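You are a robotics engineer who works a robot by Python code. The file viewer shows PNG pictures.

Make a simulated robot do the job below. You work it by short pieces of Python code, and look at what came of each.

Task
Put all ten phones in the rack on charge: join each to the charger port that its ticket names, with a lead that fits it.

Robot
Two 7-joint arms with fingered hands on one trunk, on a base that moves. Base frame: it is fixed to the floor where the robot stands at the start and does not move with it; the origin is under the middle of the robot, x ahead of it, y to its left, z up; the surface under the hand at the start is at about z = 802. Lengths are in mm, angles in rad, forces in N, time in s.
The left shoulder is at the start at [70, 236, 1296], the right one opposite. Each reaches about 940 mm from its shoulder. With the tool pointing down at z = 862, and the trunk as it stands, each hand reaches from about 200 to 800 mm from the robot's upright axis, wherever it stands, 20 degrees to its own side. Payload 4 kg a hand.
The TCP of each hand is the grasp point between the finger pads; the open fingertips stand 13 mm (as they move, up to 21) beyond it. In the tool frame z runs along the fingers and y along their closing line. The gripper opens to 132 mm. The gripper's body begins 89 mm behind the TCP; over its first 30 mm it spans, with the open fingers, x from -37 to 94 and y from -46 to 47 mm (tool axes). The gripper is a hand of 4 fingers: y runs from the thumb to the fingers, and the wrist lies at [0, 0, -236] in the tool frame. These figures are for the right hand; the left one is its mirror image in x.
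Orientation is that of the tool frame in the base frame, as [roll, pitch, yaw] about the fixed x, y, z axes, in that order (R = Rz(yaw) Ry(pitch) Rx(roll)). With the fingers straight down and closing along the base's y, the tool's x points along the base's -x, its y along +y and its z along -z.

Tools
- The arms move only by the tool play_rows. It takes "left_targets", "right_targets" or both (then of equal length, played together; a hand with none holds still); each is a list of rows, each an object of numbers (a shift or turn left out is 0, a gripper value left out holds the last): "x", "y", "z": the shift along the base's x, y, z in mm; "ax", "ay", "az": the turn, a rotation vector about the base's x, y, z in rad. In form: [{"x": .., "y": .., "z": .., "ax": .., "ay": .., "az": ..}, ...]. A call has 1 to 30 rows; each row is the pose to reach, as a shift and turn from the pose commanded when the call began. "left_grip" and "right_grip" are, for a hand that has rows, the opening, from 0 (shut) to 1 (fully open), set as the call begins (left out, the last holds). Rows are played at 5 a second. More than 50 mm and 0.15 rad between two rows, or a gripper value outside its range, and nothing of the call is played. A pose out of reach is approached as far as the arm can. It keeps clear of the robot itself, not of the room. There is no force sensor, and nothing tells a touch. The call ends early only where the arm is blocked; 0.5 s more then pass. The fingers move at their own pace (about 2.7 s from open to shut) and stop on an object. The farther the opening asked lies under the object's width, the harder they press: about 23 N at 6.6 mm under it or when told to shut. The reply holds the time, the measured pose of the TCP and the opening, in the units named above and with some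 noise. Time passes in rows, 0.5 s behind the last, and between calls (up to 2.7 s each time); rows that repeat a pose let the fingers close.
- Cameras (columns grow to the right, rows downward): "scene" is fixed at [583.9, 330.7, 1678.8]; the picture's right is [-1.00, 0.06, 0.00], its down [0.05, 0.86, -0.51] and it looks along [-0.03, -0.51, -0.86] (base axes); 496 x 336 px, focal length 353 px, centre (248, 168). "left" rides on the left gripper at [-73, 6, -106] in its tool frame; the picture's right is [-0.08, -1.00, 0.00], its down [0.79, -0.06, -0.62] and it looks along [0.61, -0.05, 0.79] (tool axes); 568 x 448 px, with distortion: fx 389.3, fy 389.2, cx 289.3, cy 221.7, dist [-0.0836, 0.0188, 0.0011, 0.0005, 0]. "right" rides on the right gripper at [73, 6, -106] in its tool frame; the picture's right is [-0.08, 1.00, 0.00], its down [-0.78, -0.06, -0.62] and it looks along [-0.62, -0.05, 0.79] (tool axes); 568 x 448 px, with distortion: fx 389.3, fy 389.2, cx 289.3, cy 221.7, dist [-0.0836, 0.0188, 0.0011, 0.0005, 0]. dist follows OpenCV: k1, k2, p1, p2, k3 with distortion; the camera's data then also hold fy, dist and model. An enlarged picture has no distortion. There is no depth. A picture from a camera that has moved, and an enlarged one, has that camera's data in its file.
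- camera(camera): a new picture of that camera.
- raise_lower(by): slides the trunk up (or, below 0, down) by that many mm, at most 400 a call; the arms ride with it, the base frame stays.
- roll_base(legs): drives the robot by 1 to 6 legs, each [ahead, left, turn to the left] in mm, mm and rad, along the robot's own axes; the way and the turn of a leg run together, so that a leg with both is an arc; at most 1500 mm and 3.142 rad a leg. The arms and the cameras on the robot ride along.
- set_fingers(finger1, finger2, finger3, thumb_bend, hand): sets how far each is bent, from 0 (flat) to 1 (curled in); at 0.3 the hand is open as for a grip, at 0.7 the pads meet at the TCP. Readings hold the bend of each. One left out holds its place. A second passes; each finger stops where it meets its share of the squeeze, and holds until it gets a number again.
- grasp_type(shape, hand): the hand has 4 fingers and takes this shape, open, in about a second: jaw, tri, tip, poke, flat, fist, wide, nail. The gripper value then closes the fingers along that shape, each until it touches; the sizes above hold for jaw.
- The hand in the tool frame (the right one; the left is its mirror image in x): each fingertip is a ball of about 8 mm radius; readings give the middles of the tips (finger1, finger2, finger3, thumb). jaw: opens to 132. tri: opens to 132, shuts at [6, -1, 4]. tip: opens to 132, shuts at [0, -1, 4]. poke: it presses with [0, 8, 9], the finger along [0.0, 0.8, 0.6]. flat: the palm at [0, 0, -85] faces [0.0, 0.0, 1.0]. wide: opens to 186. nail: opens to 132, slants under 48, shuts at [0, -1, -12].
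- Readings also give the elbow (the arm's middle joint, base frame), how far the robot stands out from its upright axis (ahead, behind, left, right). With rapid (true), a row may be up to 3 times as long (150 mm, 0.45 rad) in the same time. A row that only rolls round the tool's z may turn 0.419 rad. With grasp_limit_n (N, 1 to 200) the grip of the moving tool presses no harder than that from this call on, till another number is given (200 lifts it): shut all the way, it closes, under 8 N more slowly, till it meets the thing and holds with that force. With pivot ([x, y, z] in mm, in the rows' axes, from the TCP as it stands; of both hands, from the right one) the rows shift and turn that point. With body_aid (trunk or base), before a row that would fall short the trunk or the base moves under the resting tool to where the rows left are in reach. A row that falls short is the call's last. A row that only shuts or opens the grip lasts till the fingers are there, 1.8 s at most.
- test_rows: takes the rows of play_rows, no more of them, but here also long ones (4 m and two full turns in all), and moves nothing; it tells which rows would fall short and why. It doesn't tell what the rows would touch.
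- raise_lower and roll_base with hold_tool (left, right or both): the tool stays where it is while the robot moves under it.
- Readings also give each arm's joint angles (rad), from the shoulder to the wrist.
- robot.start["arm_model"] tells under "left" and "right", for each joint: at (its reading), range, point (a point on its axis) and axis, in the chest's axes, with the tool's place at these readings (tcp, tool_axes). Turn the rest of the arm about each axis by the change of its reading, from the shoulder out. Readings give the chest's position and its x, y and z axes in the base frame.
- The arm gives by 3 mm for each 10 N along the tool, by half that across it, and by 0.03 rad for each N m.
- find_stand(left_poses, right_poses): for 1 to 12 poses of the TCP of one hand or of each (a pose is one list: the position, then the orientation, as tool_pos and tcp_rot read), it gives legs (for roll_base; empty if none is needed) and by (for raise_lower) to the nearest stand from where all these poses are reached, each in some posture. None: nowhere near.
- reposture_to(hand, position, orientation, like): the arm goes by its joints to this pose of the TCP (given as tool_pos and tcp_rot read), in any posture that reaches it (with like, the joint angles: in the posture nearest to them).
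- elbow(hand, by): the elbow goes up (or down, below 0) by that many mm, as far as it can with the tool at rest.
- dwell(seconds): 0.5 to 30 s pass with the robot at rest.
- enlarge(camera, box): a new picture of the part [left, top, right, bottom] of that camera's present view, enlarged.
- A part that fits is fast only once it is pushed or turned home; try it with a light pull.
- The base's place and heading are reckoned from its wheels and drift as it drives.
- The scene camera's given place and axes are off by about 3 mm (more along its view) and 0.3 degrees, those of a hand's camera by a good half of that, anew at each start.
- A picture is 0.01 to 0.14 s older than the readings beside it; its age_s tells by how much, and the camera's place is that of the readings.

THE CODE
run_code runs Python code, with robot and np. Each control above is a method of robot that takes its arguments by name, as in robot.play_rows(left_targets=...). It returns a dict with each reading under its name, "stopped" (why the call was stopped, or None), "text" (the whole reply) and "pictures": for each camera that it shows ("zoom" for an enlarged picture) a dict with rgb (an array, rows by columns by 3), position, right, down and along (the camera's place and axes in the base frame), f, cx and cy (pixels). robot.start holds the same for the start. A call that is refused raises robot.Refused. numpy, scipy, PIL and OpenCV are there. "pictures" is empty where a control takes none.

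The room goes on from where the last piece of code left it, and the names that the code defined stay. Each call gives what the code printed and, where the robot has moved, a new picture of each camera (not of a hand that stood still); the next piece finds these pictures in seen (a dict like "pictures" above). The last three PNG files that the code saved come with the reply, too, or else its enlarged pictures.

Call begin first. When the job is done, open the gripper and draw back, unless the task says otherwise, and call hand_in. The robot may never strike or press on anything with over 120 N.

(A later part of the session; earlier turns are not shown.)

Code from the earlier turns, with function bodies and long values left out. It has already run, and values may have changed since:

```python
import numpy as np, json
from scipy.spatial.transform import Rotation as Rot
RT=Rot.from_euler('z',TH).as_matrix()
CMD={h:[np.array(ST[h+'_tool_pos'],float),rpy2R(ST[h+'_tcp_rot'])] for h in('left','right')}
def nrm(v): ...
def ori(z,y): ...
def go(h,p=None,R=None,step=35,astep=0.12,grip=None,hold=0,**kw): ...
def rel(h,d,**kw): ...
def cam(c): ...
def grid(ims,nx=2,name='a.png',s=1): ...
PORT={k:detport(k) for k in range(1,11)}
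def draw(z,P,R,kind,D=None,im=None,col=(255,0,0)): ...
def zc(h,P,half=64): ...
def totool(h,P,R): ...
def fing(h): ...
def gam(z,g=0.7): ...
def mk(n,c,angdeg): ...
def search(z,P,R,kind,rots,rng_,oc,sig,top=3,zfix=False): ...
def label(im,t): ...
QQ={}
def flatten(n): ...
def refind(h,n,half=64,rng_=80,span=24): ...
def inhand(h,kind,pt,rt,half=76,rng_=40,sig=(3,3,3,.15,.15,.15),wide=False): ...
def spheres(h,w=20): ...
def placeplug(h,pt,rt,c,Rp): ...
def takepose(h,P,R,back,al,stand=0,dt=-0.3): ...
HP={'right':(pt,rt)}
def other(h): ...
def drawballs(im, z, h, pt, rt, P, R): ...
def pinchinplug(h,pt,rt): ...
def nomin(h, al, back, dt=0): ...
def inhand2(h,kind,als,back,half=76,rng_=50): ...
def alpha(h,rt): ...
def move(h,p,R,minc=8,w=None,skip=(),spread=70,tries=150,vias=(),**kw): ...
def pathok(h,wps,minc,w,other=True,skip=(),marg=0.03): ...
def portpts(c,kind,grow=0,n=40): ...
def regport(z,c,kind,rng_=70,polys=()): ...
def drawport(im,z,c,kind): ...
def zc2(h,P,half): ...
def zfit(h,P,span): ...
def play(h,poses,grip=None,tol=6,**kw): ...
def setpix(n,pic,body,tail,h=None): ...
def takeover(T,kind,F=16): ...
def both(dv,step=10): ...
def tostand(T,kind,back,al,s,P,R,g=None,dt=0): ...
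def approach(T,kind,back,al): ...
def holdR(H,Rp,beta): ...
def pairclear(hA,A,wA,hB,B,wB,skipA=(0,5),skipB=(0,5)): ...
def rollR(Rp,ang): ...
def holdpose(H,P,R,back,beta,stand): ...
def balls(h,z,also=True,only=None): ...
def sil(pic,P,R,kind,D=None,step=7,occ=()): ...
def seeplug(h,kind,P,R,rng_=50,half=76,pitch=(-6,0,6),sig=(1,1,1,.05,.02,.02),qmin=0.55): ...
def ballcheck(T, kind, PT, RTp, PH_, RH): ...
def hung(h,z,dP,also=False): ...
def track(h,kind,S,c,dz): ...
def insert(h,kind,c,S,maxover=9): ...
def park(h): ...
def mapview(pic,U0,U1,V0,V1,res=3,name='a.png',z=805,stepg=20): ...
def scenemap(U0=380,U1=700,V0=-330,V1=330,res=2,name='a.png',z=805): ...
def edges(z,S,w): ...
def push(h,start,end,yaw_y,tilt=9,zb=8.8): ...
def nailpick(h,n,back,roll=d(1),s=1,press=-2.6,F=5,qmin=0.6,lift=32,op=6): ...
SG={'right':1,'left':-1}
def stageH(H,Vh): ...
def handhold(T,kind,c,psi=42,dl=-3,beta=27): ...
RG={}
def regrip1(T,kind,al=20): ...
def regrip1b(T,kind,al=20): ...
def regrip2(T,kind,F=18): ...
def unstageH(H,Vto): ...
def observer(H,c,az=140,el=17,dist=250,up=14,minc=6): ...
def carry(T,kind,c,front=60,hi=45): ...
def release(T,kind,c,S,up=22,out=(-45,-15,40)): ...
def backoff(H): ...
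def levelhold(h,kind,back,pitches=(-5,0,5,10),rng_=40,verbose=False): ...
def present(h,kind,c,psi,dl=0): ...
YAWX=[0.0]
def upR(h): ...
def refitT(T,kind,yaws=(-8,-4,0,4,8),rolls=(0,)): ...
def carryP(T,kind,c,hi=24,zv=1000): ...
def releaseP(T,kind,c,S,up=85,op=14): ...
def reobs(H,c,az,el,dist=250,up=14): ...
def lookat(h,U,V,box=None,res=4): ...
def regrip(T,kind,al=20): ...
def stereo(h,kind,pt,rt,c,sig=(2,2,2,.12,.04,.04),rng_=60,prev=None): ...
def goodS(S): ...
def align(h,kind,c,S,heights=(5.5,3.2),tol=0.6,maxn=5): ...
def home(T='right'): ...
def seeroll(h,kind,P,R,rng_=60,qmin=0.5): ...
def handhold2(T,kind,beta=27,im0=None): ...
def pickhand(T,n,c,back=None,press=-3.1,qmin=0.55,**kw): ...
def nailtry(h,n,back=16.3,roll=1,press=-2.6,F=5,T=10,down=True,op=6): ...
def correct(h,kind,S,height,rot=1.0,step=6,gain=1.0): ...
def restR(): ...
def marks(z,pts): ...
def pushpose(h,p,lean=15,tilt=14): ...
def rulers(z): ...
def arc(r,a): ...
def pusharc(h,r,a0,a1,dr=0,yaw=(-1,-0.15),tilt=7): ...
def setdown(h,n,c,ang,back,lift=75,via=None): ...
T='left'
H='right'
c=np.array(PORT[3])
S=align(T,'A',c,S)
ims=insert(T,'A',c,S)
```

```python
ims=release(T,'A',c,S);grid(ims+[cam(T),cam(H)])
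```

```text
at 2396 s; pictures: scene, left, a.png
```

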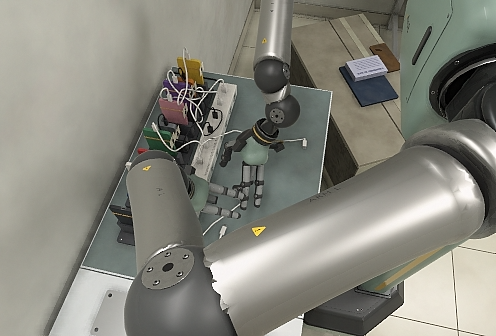

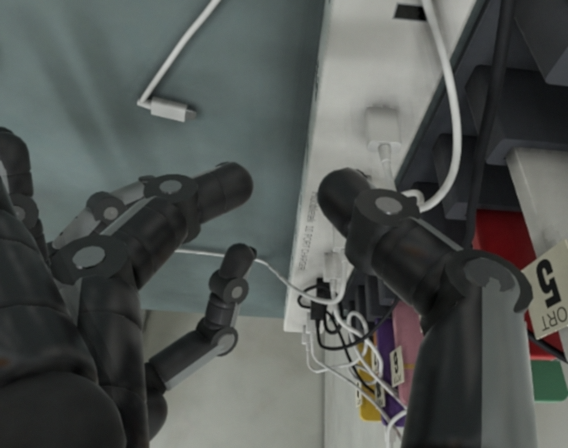

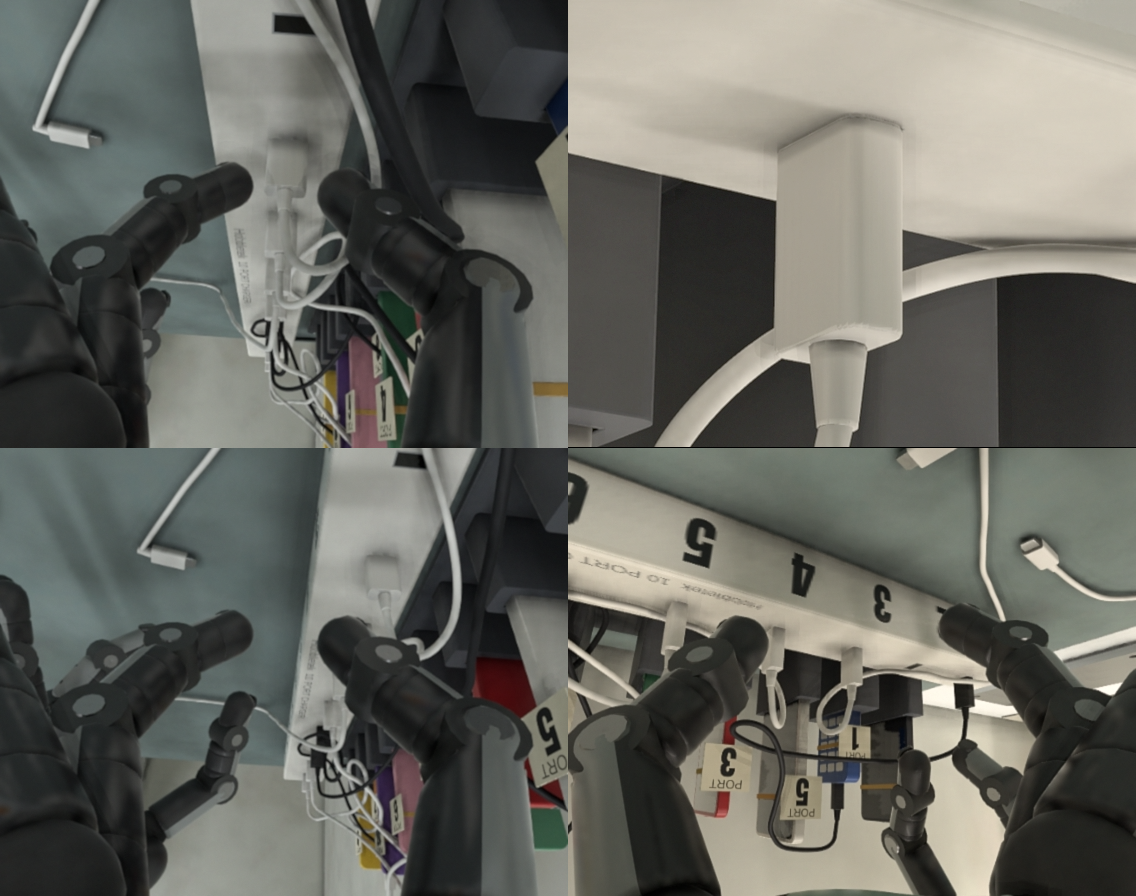

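```python
backoff(H);restR()
rel('left',[-60,0,40]);park('left')
out=scenemap(380,860,-200,340,res=2)
```

```text
at 2405 s; pictures: scene, right, left, a.png
```

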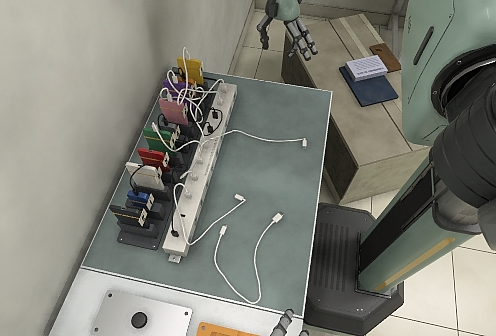

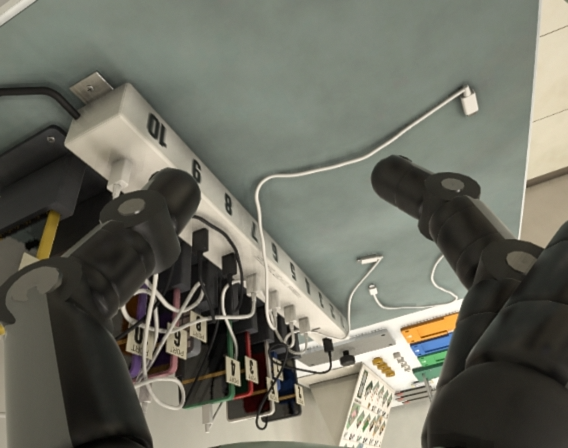

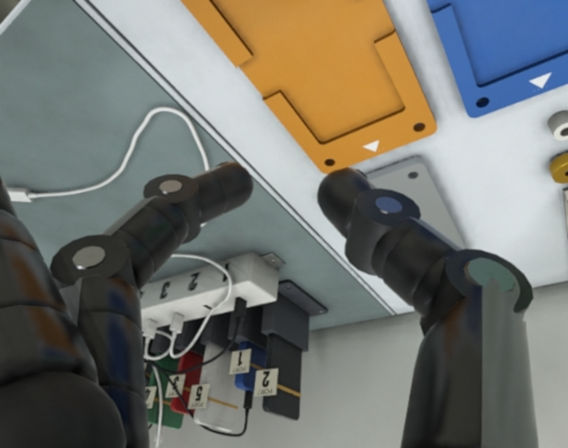

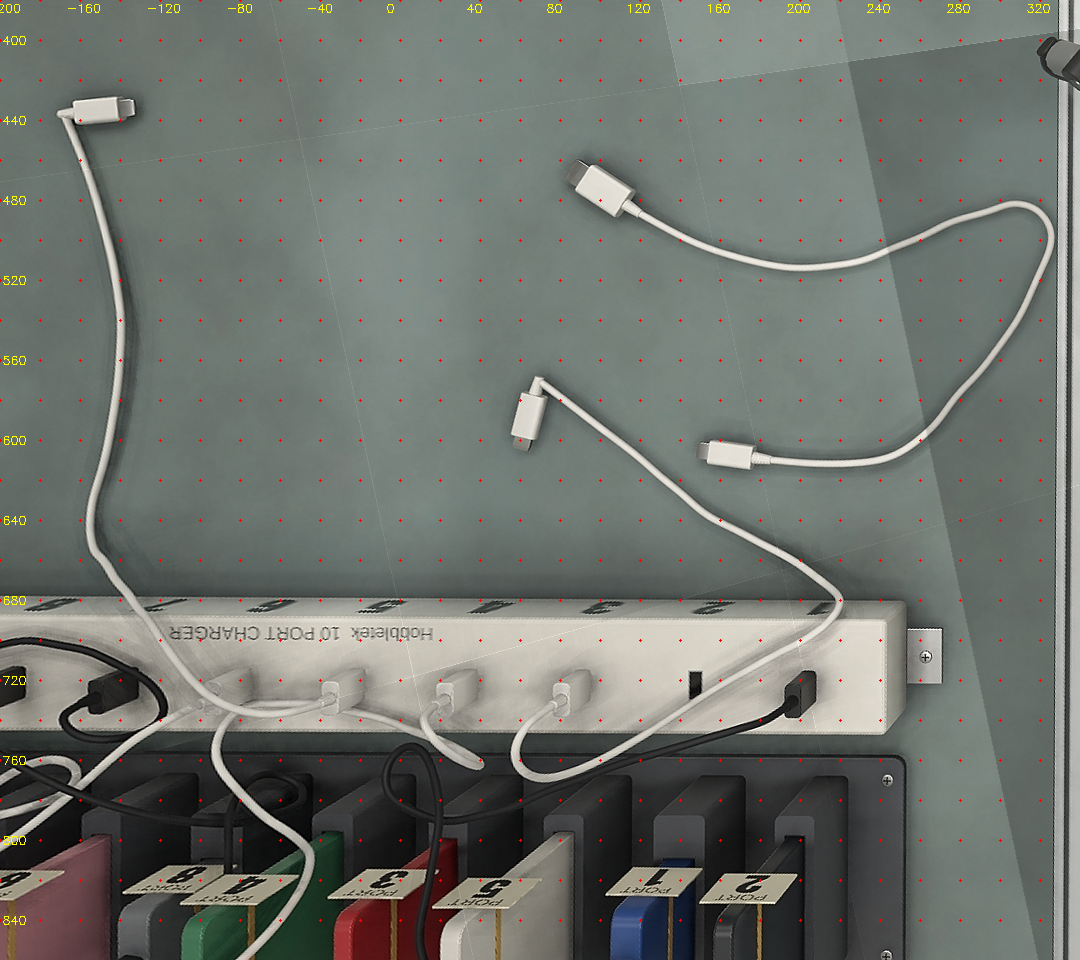

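```python
move('left',[560,282,1010],ori([0,-0.3,-1],[-1,-0.4,0]))
move('left',[540,170,900],ori([0,0,-1],[0,-1,0]),grip=1,w=132)
KC=np.array([571.,70.])
pusharc('left',30,19,-95,dr=-3,yaw=(0,-1),tilt=9)
go('left',grip=22/132)
pic=lookat('left',540,60,box=(480,660,-40,200),res=4)
```

```text
push err [-0.182 -0.698 -0.393] [-0.571  0.533 -0.193]
at 2427 s; pictures: scene, left, a.png
```

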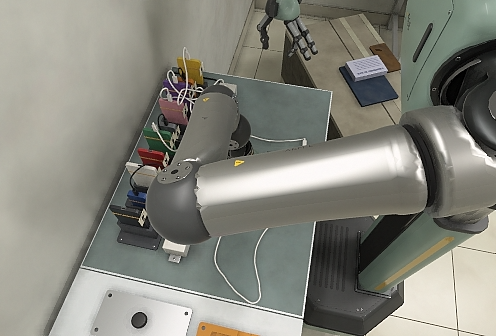

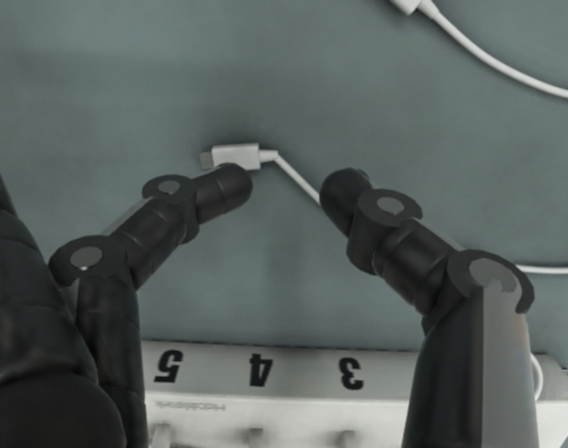

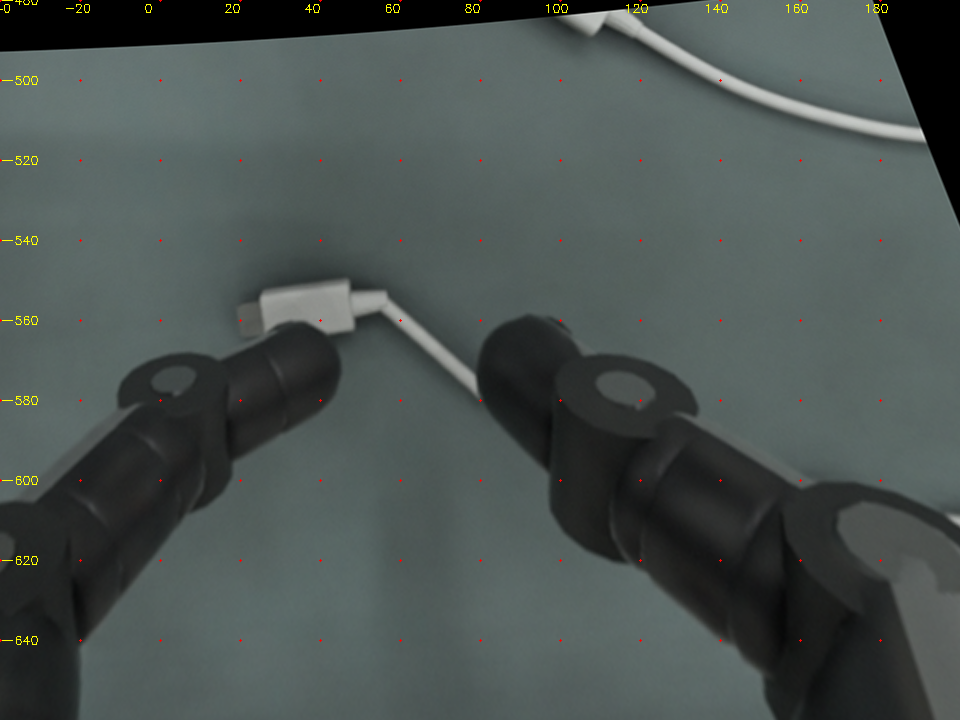

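```python
push('left',(577,28),[(565,28),(555,29),(546,31)],(0,-1),tilt=9)
go('left',grip=22/132)
pic=lookat('left',540,50,box=(480,660,-40,200),res=4)
```

```text
push err [ 0.886 -0.021  0.007] [ 1.498 -0.396 -0.493]
at 2438 s; pictures: scene, left, a.png
```

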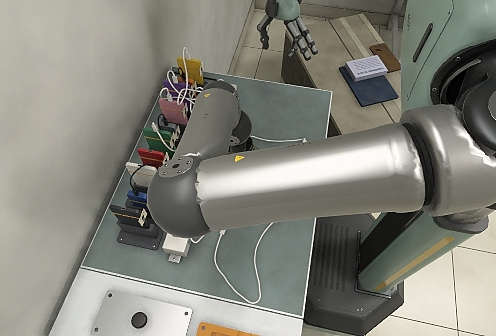

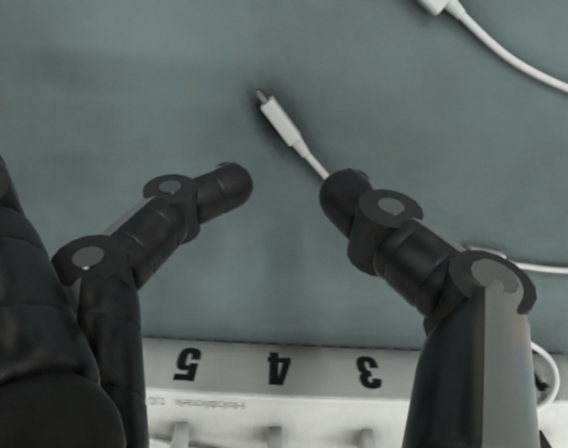

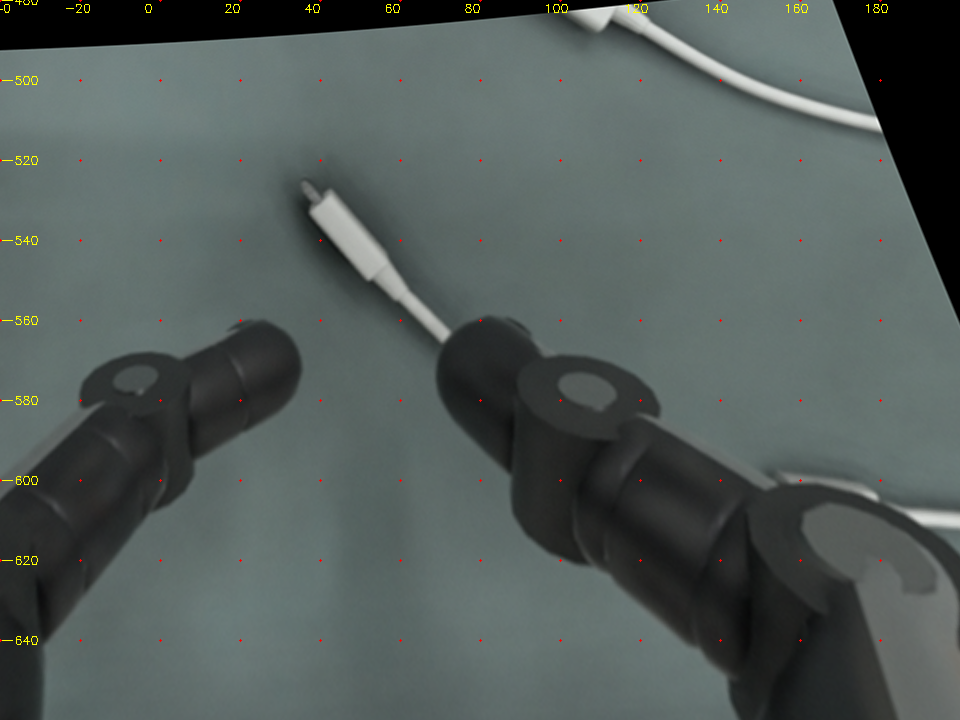

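```python
cc=np.array([539.,47.5]);n_=np.array([-0.64,0.77])
push('left',cc-24*n_,[cc-12*n_,cc-6*n_,cc-2*n_],(0,-1),tilt=9,zb=14)
go('left',grip=22/132)
pic=lookat('left',540,50,box=(480,660,-40,200),res=4)
```

```text
push err [ 0.563 -0.52   1.507] [0.091 0.728 0.207]
at 2449 s; pictures: scene, a.png
```

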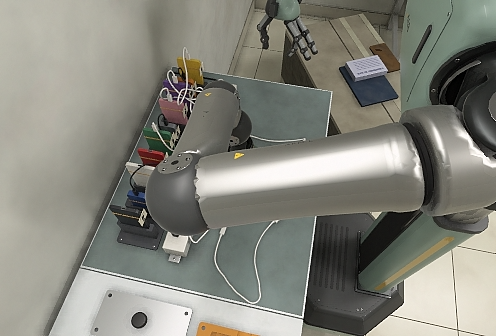

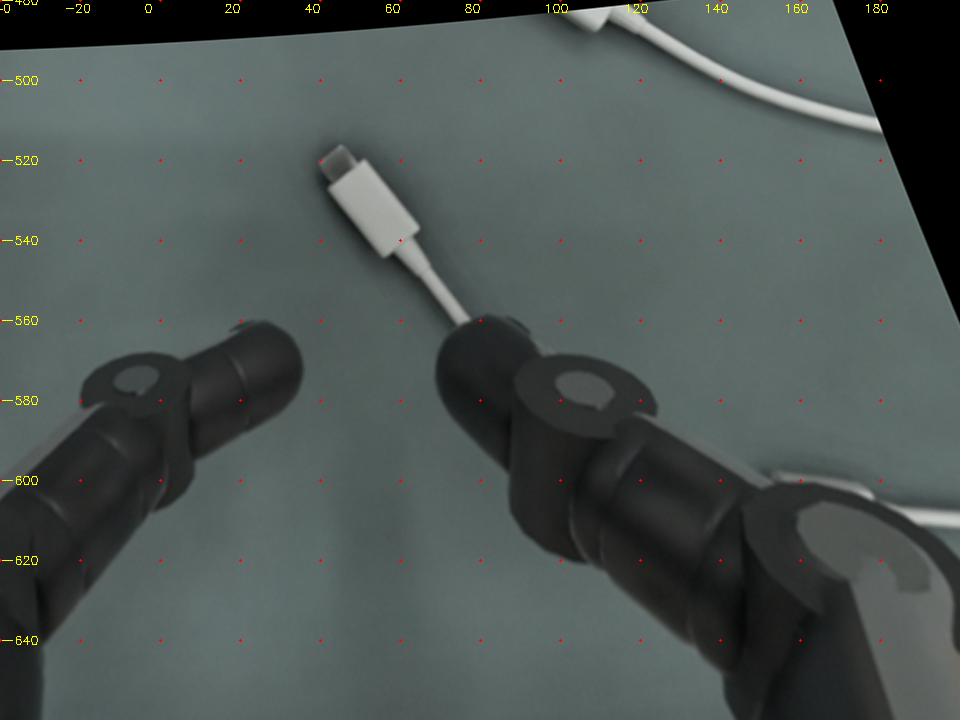

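```python
mk('9C',(532,53),218)
stageH(H,75)
a=nailpick(T,'9C',16.3,press=-2.6,F=10,qmin=0.55);grid(a,name='b.png')
im0=present(T,'C',[520,75,945],SG[T]*42,-3)
print(fing(T))
if QQ['hand']<0.45:grid([im0]);raise RuntimeError('poor hold')
grid(handhold2(T,'C',27,im0))
```

```text
9C c=[532.514  53.513 805.233] ang=219.2 q 0.78
9C c=[532.401  53.217 805.314] ang=219.2 q 0.73
press [0.128 0.099 0.988]
f[0.2, 10.0, -10.7] t[-0.2, -14.2, -13.5] s[23.1, 96.1, -5.5] w6.7 b[0.07, 0.74, 0.07, 0.9]
f[0.2, 10.0, -10.7] t[-0.2, -14.2, -13.5] s[23.8, 86.4, 0.5] w5.9 b[0.26, 0.73, 0.16, 0.89]
level [-14.859  -1.142  -4.232] a [-0.998  0.023  0.052] w [ 0.023  1.    -0.006] q [0.47 0.54 0.63]
[array([ 11.518,   5.613, -15.118]), array([-12.666,   8.555, -15.416])]
level [-15.202  -1.183  -4.632] a [-1.     0.013  0.027] w [ 0.012  1.    -0.026] q [0.52 0.56 0.58]
f[0.2, 10.0, -10.7] t[-0.2, -14.2, -13.5] s[23.8, 86.4, 0.5] w5.9 b[0.26, 0.73, 0.16, 0.89]
seeroll right shift [-0.538 -1.646  1.612] turn [-2.8  0.2  9.9] q [0.84]
see right shift(w,t,a) [ 0.17  -0.929 -1.395] turn [-0.6 -0.1 -1.3] depth 0.5 q 0.82 pinch [ 0.088  1.411 -2.847]
f[0.6, 9.1, -9.8] t[-0.3, -13.8, -12.1] s[23.8, 86.4, 0.5] w3.4 b[0.26, 0.74, 0.16, 0.58]
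at 2472 s; pictures: scene, right, left, b.png, a.png
```

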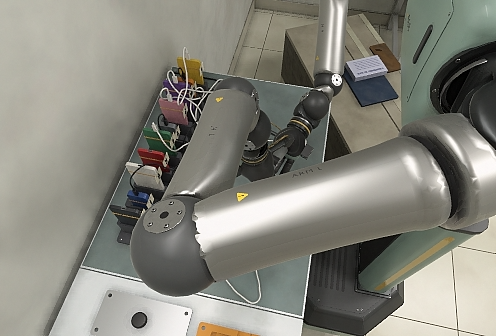

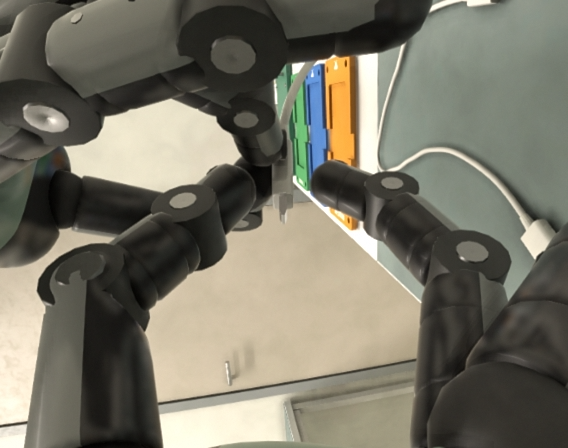

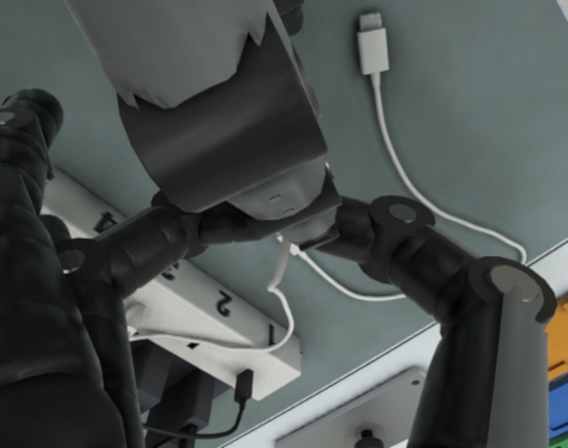

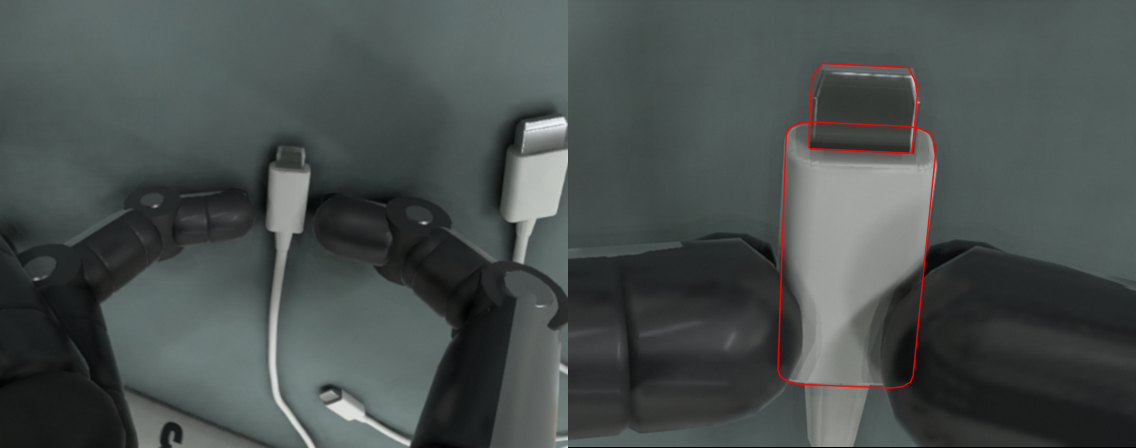

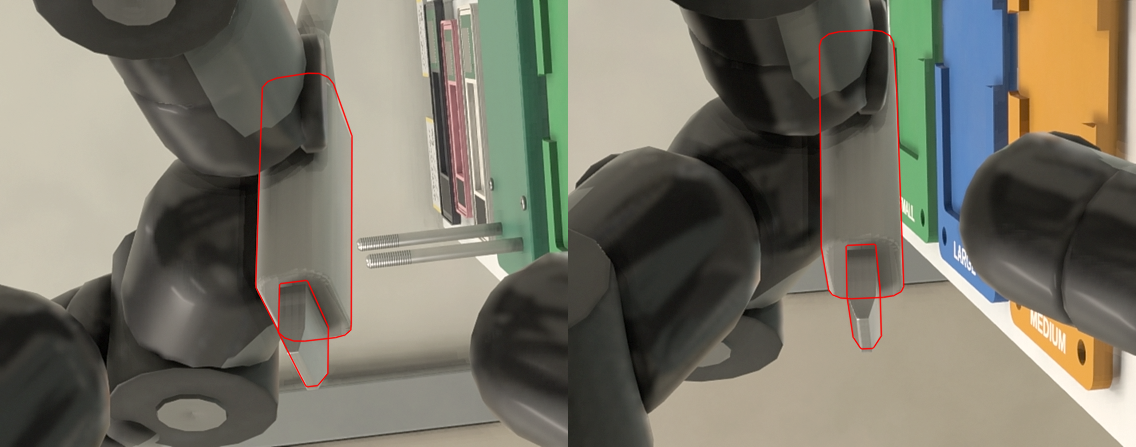

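```python
grid(regrip(T,'C',20))
```

```text
H f[0.9, 8.3, 4.8] t[0.3, -11.3, 4.2] s[-22.6, 85.8, 0.3] w3.5 b[0.19, 0.7, 0.18, 0.69]
H sees 0.55 [ 0.951 -0.646 -2.011] [0.1 0.1 0.6]
T sees 0.87 [-4.33   1.674  1.798] [-0.  -2.2  0.1]
see left shift(w,t,a) [-0.188 -0.178 -0.386] turn [ 0.  -0.2  0. ] depth -0.1 q 0.89 pinch [  0.527   0.462 -15.171]
ballcheck (score,along ray,t) [[0.79, 3.6, -2.86], [0.27, 4.4, -3.26]]
  off [ 0.063  2.754 -2.468]
see left shift(w,t,a) [-0.384 -0.175  0.378] turn [0.  0.1 0. ] depth 0.4 q 0.62 pinch [  0.829   0.459 -15.932]
ballcheck (score,along ray,t) [[0.9, -1.2, 1.04], [0.26, 4.6, -3.42]]
  off [-0.485 -1.144  1.076]
see left shift(w,t,a) [-0.025 -0.252  0.603] turn [-0.   0.1  0.1] depth 0.6 q 0.81 pinch [  0.461   0.545 -16.157]
ballcheck (score,along ray,t) [[0.77, 4.0, -3.08], [0.26, 4.6, -3.33]]
  off [ 0.144  2.983 -1.732]
Traceback (most recent call last):
  File "code251", line 1, in <module>
    grid(regrip(T,'C',20))
         ~~~~~~^^^^^^^^^^
  File "code152", line 3, in regrip
    if RG['score']<0.6 or abs(RG['e'][1])>0.8 or np.abs(RG['e']).max()>1.4:grid(a);raise RuntimeError('check pinch')
                                                                                   ^^^^^^^^^^^^^^^^^^^^^^^^^^^^^^^^^
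RuntimeError: check pinch
at 2494 s; pictures: scene, right, left, a.png
```

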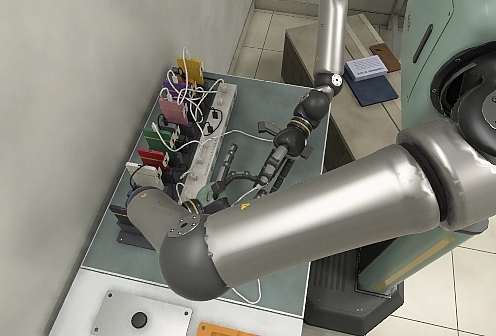

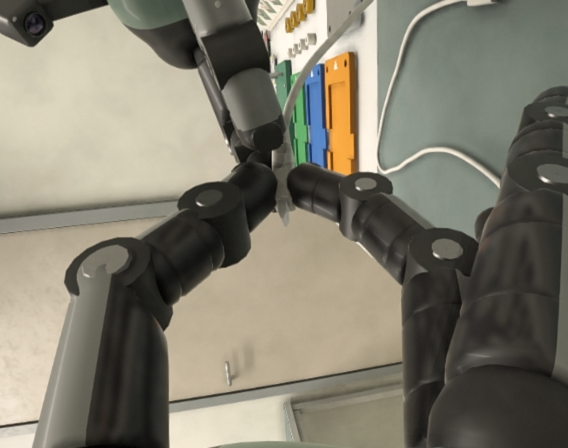

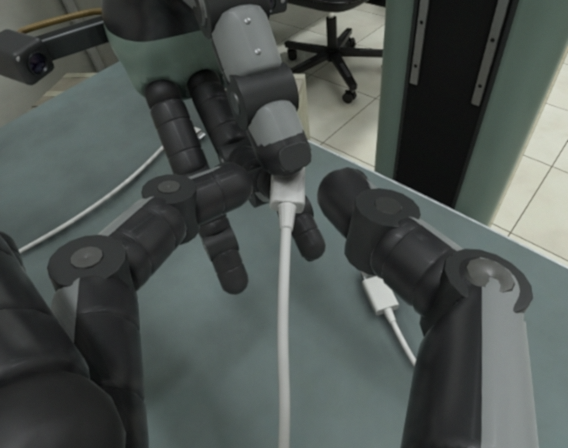

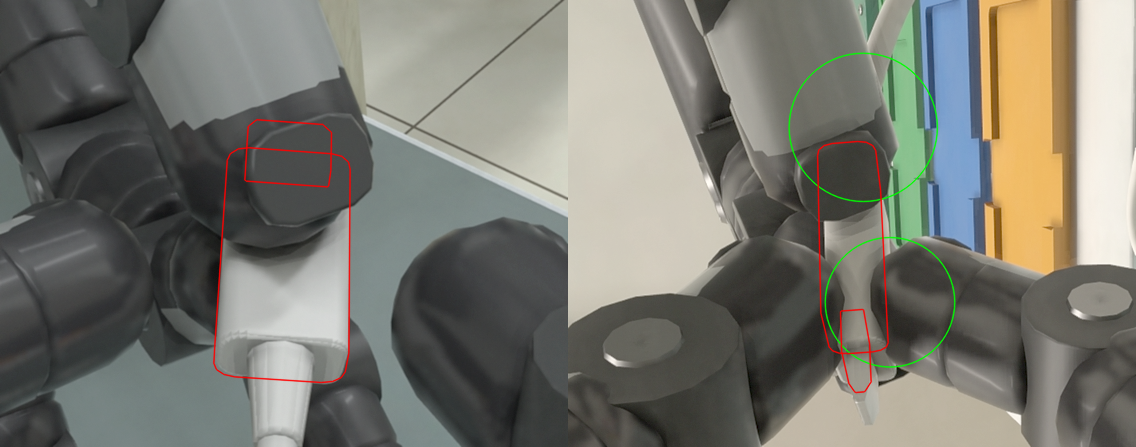

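```python
print(RG.keys())
zH=zc(H,RG['Pc'],96);zT=zc(T,RG['Pd'],96);grid([gam(zH),gam(zT)])
```

```text
dict_keys(['Pc', 'Rc', 'im', 'Pd', 'Rd', 'score', 'e'])
at 2494 s; pictures: a.png
```

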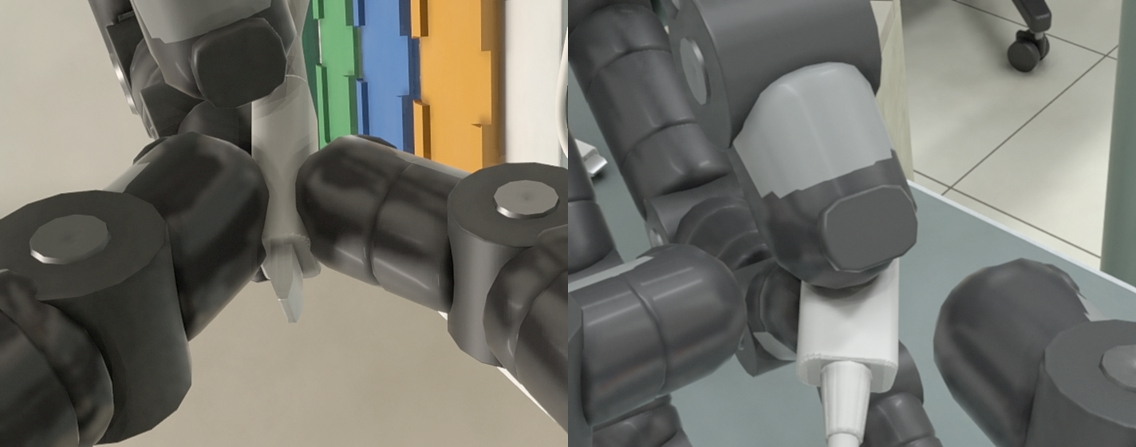

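```python
rel(T,RT.T@CMD[T][1]@[0,0,-45],step=8,hold=1)
P,R=RG['Pc'],RG['Rc'];z=zc(H,P+R@[0,0,-7],68);oc=balls(H,z);out=[]
for r in(0,-10,10,-20,20):
    for y in (0,-8,8):
        P1,R1,q=search(z,P,R,'C',[(a,y,r) for a in(-6,-3,0,3,6)],60,oc,(1,1,1,.05,.05,.06),top=2);out.append((q,P1,R1))
        print(r,y,round(q,2),R.T@(P1-P),np.degrees(Rot.from_matrix(R.T@R1).as_rotvec()).round(1))
out.sort(key=lambda o:-o[0]);grid([gam(z,0.8)]+[draw(z,o[1],o[2],'C',im=gam(z,0.8)) for o in out[:3]]);print(fing(H))
```

```text
0 0 0.55 [ 1.874 -0.258 -3.933] [-3.8 -0.6 -1. ]
0 -8 0.59 [ 0.681 -0.162 -4.45 ] [-4.2 -7.8 -0.5]
0 8 0.48 [ 3.059 -0.296 -3.706] [-3.7  7.7 -1.3]
-10 0 0.52 [ 1.792  0.038 -3.88 ] [ -3.6   0.1 -11.2]
-10 -8 0.49 [ 0.671  0.501 -4.472] [ 0.4 -8.1 -9.9]
-10 8 0.51 [ 3.429  0.006 -4.55 ] [ 1.4  8.3 -8.9]
10 0 0.48 [ 0.757 -2.748 -1.917] [2.9 0.6 7.9]
10 -8 0.55 [-0.024 -0.647 -3.204] [ 0.4 -8.1 11. ]
10 8 0.44 [ 2.474 -4.039 -2.469] [ 0.7  7.3 12.9]
-20 0 0.54 [ 1.518 -0.077 -3.454] [  4.7   0.5 -20.5]
-20 -8 0.51 [ 0.503 -0.276 -4.605] [  6.8  -7.6 -18.7]
-20 8 0.43 [ 3.565  0.153 -4.611] [  2.8   8.7 -20.2]
20 0 0.45 [ 0.867 -0.939 -1.534] [ 5.9  0.1 19.2]
20 -8 0.48 [ 0.368 -0.827 -3.621] [ 5.2 -7.8 18. ]
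20 8 0.47 [ 1.822 -1.348 -0.927] [ 2.8  7.3 21.3]
f[-0.3, 7.6, 3.9] t[0.4, -11.2, 4.1] s[-23.0, 78.0, 3.9] w2.7 b[0.18, 0.7, 0.26, 0.7]
at 2496 s; pictures: scene, left, a.png
```

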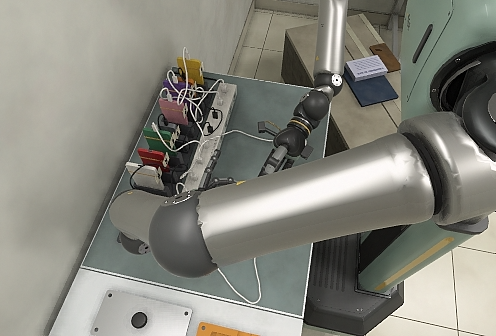

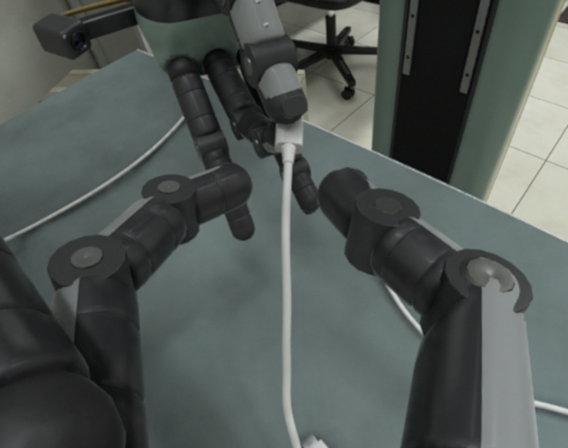

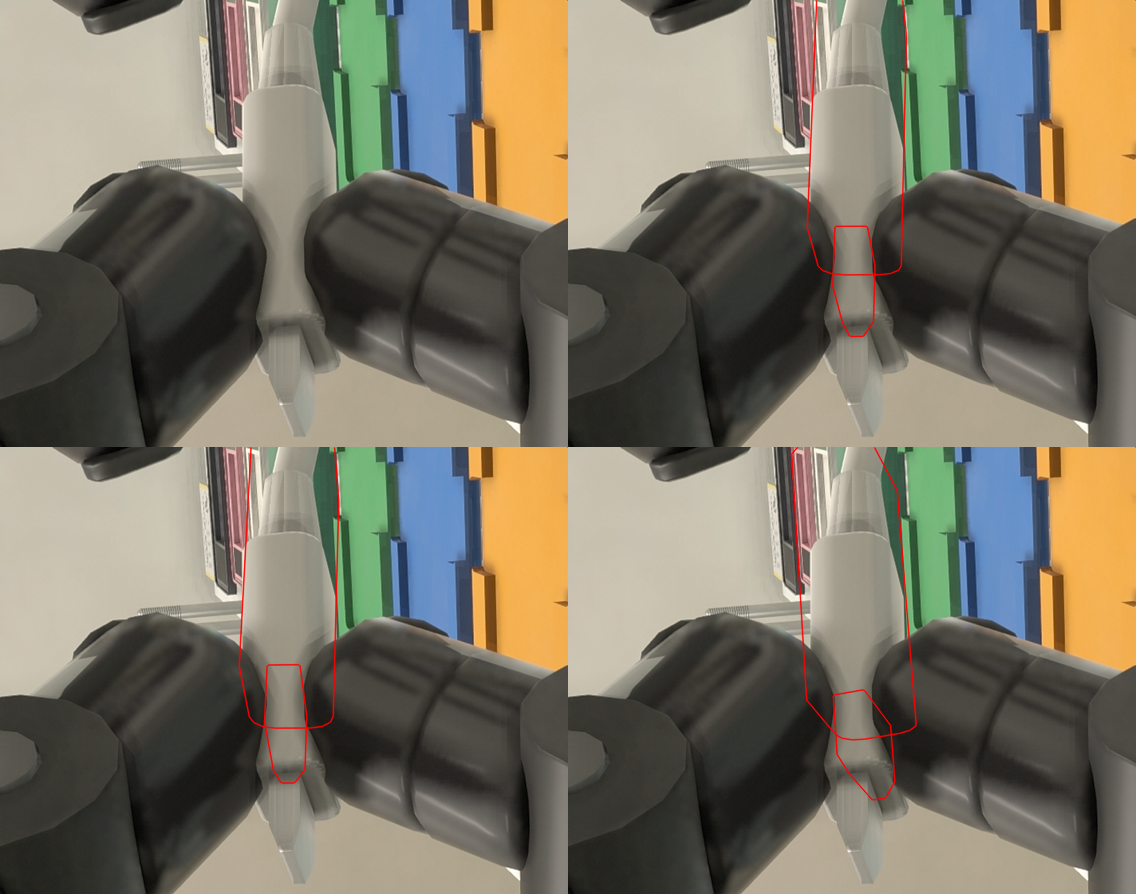

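```python
out=[]
P0=P+R@[-1,0,3.0]
for r in(0,5,10):
    for y in (0,-6,6):
        P1,R1,q=search(z,P0,R,'C',[(a,y,r) for a in(-3,0,3)],16,oc,(1,1,1,.05,.05,.06),top=2);out.append((q,P1,R1))
        print(r,y,round(q,2),R.T@(P1-P),np.degrees(Rot.from_matrix(R.T@R1).as_rotvec()).round(1),np.mean(pinchinplug(H,*totool(H,P1,R1)),0))
out.sort(key=lambda o:-o[0]);grid([draw(z,o[1],o[2],'C',im=gam(z,0.8)) for o in out[:4]])
```

```text
0 0 0.44 [-0.024  0.239  1.306] [-3.4 -0.9  0.7] [-0.805  1.931 -3.525]
0 -6 0.53 [-2.333 -0.7    3.239] [-2.7 -5.4 -0.9] [ 0.966  2.934 -5.564]
0 6 0.51 [0.774 0.499 1.527] [-4.1  6.1 -0.9] [-1.181  1.709 -3.897]
5 0 0.43 [-0.498  0.101  1.966] [-3.7 -0.   6.2] [-0.083  2.146 -4.175]
5 -6 0.56 [-2.056 -0.383  3.333] [-2.4 -5.9  7.8] [ 1.004  2.414 -5.689]
5 6 0.54 [-0.435 -0.05   3.168] [-0.9  6.8  4.2] [ 0.44   2.085 -5.469]
10 0 0.43 [-0.697  0.05   2.075] [-3.3  0.7  8.2] [ 0.246  2.139 -4.297]
10 -6 0.43 [-1.74  -0.043  1.791] [-3.5 -4.7  8.3] [ 0.91   2.106 -4.081]
10 6 0.46 [0.024 0.163 2.773] [-0.6  6.3  8.5] [ 0.021  1.895 -5.138]
at 2496 s; pictures: a.png
```

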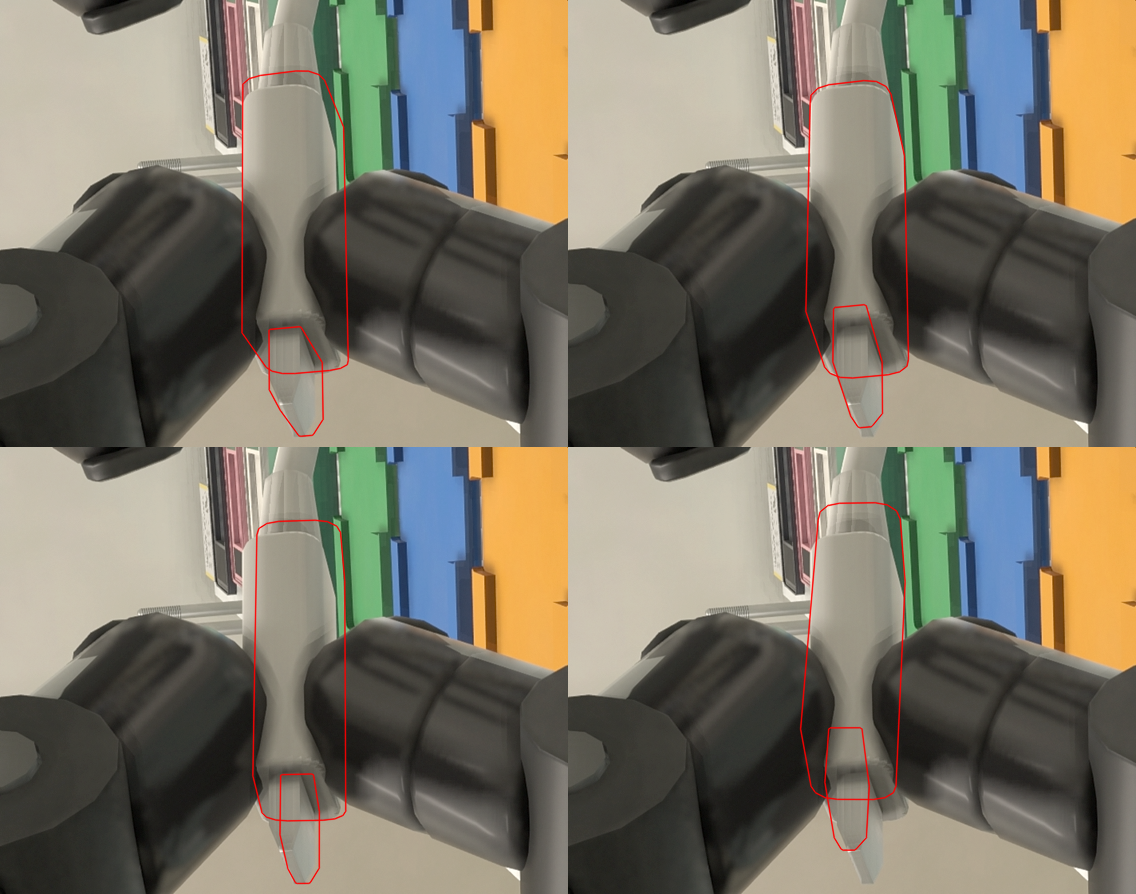

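```python
out=[]
ray_=nrm(P-z['position']);print('ray in plug',R.T@ray_)
for dd in (0,3,6,9):
  for r in(4,8):
    for y in (-2,3):
        P0=P+R@[-1,0,3.0]+ray_*dd
        P1,R1,q=search(z,P0,R,'C',[(a,y,r) for a in(-3,0,3)],16,oc,(1,1,1,.05,.05,.06),top=2);out.append((q,P1,R1))
        print(dd,r,y,round(q,2),R.T@(P1-P),np.degrees(Rot.from_matrix(R.T@R1).as_rotvec()).round(1),np.mean(pinchinplug(H,*totool(H,P1,R1)),0))
out.sort(key=lambda o:-o[0])
zT=zc(T,RG['Pd']+RG['Rd']@[0,0,-10],56)
grid([draw(z,o[1],o[2],'C',im=gam(z,0.8)) for o in out[:3]]+[draw(zT,RG['Pd'],RG['Rd'],'C',im=gam(zT,0.8))])
```

```text
ray in plug [-0.869  0.067 -0.49 ]
0 4 -2 0.52 [-0.847  0.196  1.775] [-2.9 -2.7  2.4] [-0.057  1.961 -4.019]
0 4 3 0.53 [-0.917 -0.211  3.182] [-0.6  4.   3.2] [ 0.623  2.199 -5.472]
0 8 -2 0.47 [-0.812  0.073  1.77 ] [-3.9 -1.6  6.9] [ 0.145  2.14  -3.976]
0 8 3 0.48 [-0.498  0.054  2.81 ] [-0.6  3.1  7.5] [ 0.236  1.952 -5.131]
3 4 -2 0.6 [-4.62  -0.117  2.282] [-0.8 -2.3  4.2] [ 3.784  1.848 -4.747]
3 4 3 0.56 [-3.461 -0.042  1.989] [-0.7  2.8  4.3] [ 3.019  1.829 -4.165]
3 8 -2 0.52 [-4.634 -0.106  2.337] [-0.8 -1.8  4.8] [ 3.853  1.795 -4.771]
3 8 3 0.55 [-3.544  0.065  1.997] [-1.   2.9  4.8] [ 3.117  1.715 -4.155]
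6 4 -2 0.62 [-7.015  0.197  0.811] [-1.3 -3.1  5.2] [ 6.178  1.263 -3.455]
6 4 3 0.63 [-5.749  0.587 -0.089] [-2.   3.7  5.3] [ 5.197  0.962 -1.881]
6 8 -2 0.66 [-7.075  0.172  0.779] [-1.2 -2.9  5.8] [ 6.267  1.214 -3.404]
6 8 3 0.69 [-5.945  0.448  0.246] [-1.8  3.2  7.9] [ 5.448  0.851 -2.249]
9 4 -2 0.62 [-9.367  0.375 -0.509] [-1.4 -3.3  6.3] [ 8.577  0.682 -2.299]
9 4 3 0.55 [-8.024  0.978 -2.093] [-2.7  3.2  5.6] [7.291 0.264 0.192]
9 8 -2 0.53 [-9.162  0.819 -1.954] [-2.5 -0.8  7. ] [ 8.439  0.12  -0.469]
9 8 3 0.63 [-8.323  0.702 -1.25 ] [-2.2  2.5  8.1] [ 7.672  0.208 -0.723]
at 2496 s; pictures: a.png
```

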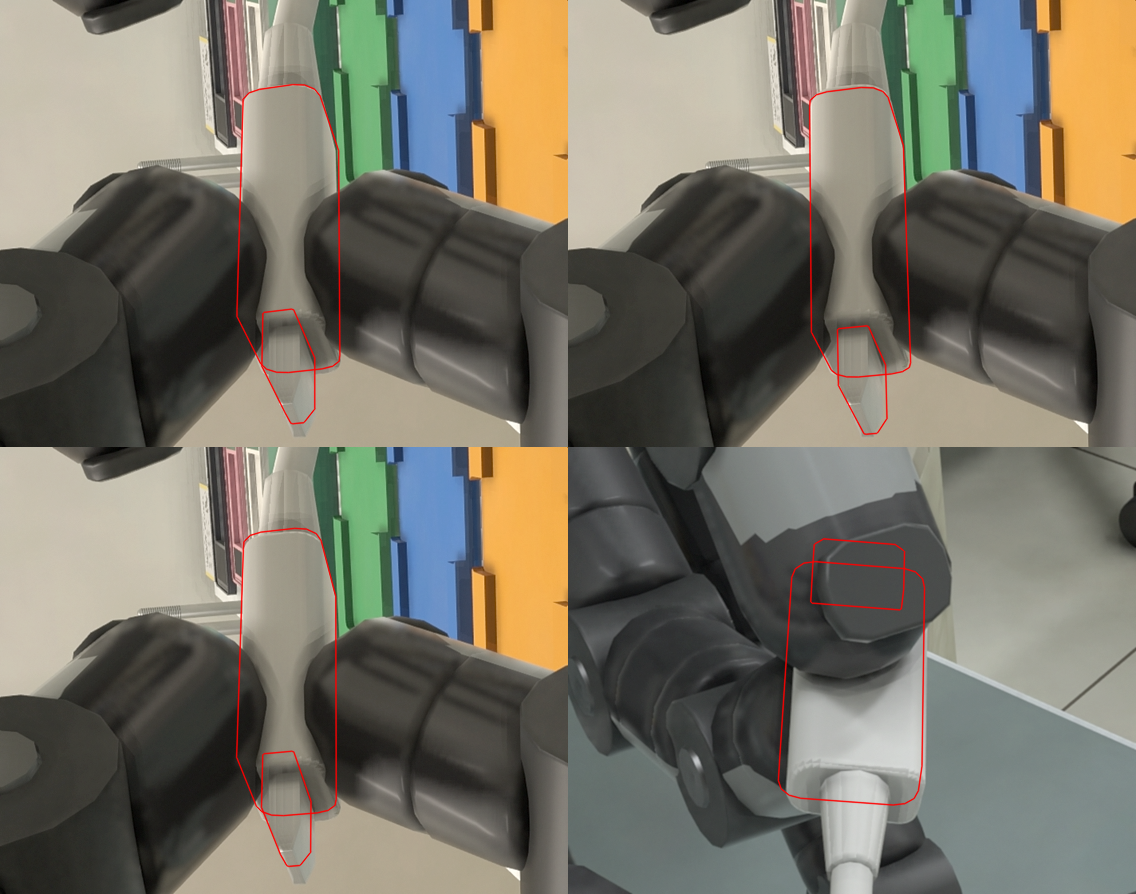

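```python
RG['Pc']=P+R@[-4.2,-0.1,2.45];RG['Rc']=R@Rot.from_rotvec(np.radians([-1,-3,4.5])).as_matrix();HP[H]=totool(H,RG['Pc'],RG['Rc'])
RG['im']=draw(z,RG['Pc'],RG['Rc'],'C',im=gam(z,0.8))
a=regrip1b(T,'C',20);grid(a+[RG['im']]);print(RG['score'],RG['e'],fing(H))
```

```text
T sees 0.78 [-0.816  0.473  0.438] [-0.   0.8  0. ]
see left shift(w,t,a) [ 0.601  0.101 -0.489] turn [-0.   0.1 -0. ] depth -0.4 q 0.79 pinch [ -0.164   0.189 -15.067]
ballcheck (score,along ray,t) [[1.1, 0.8, -0.87], [0.38, 5.0, -4.0]]
  off [ 0.592  0.747 -0.952]
see left shift(w,t,a) [ 0.135  0.102 -0.254] turn [-0.   0.1 -0. ] depth -0.2 q 0.79 pinch [  0.289   0.191 -15.302]
ballcheck (score,along ray,t) [[1.05, 0.6, -0.7], [0.31, 5.0, -4.0]]
  off [ 0.124  0.58  -0.603]
1.0527199506759644 [ 0.124  0.58  -0.603] f[-0.3, 7.6, 3.9] t[0.4, -11.2, 4.1] s[-23.0, 78.0, 3.9] w2.8 b[0.17, 0.7, 0.26, 0.7]
at 2502 s; pictures: scene, left, a.png
```

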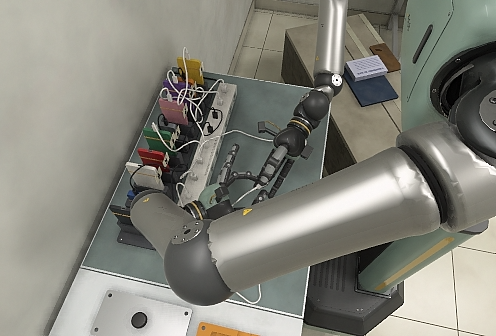

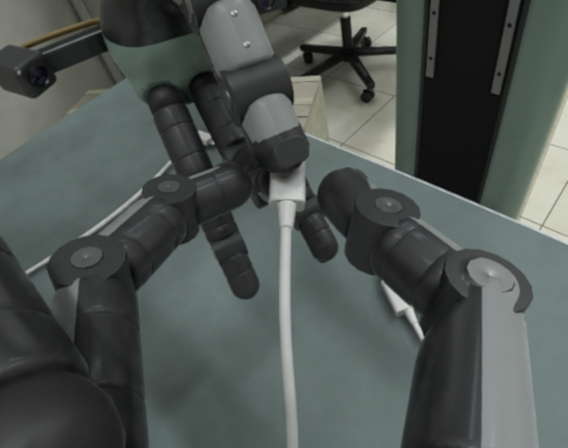

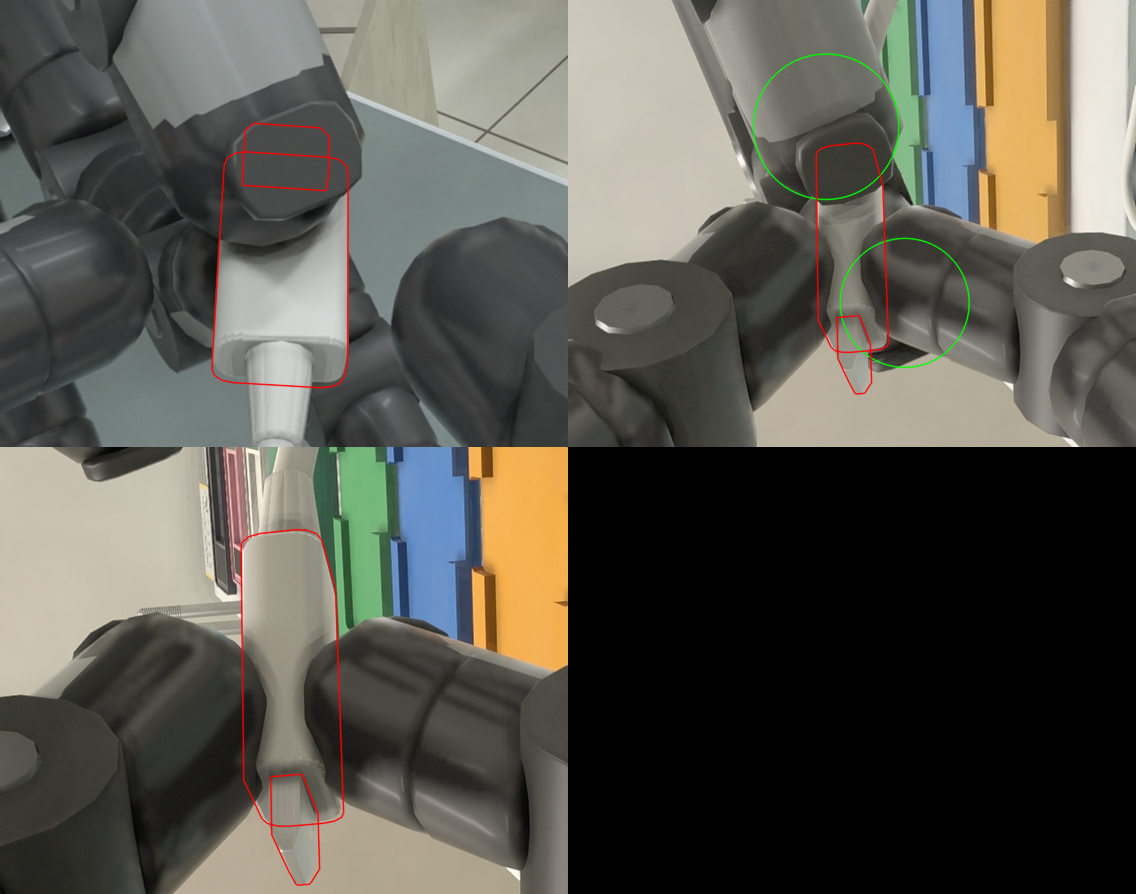

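```python
b=regrip2(T,'C');grid(b+[refitT(T,'C',yaws=(-4,0,4))])
```

```text
T f[0.8, 11.3, 3.7] t[1.0, -11.7, 3.3] s[22.5, 78.8, 2.4] w9.0 b[0.25, 0.69, 0.25, 0.68]
see right shift(w,t,a) [ 0.431  0.548 -1.199] turn [-0.1  0.  -0.3] depth 0.3 q 0.69 pinch [17.228 -0.756 21.906]
see left shift(w,t,a) [ 0.172 -0.208 -0.113] turn [ 0.3 -1.1 -0.1] depth 0.1 q 0.89 pinch [ -0.296  -1.075 -15.744]
alpha 19.77174462758814
refit [0.85 0.91 0.66] [-0.1 -0.7 -0.5] pinch [ -0.411  -1.035 -15.781] alpha 19.9
at 2507 s; pictures: scene, right, left, a.png
```

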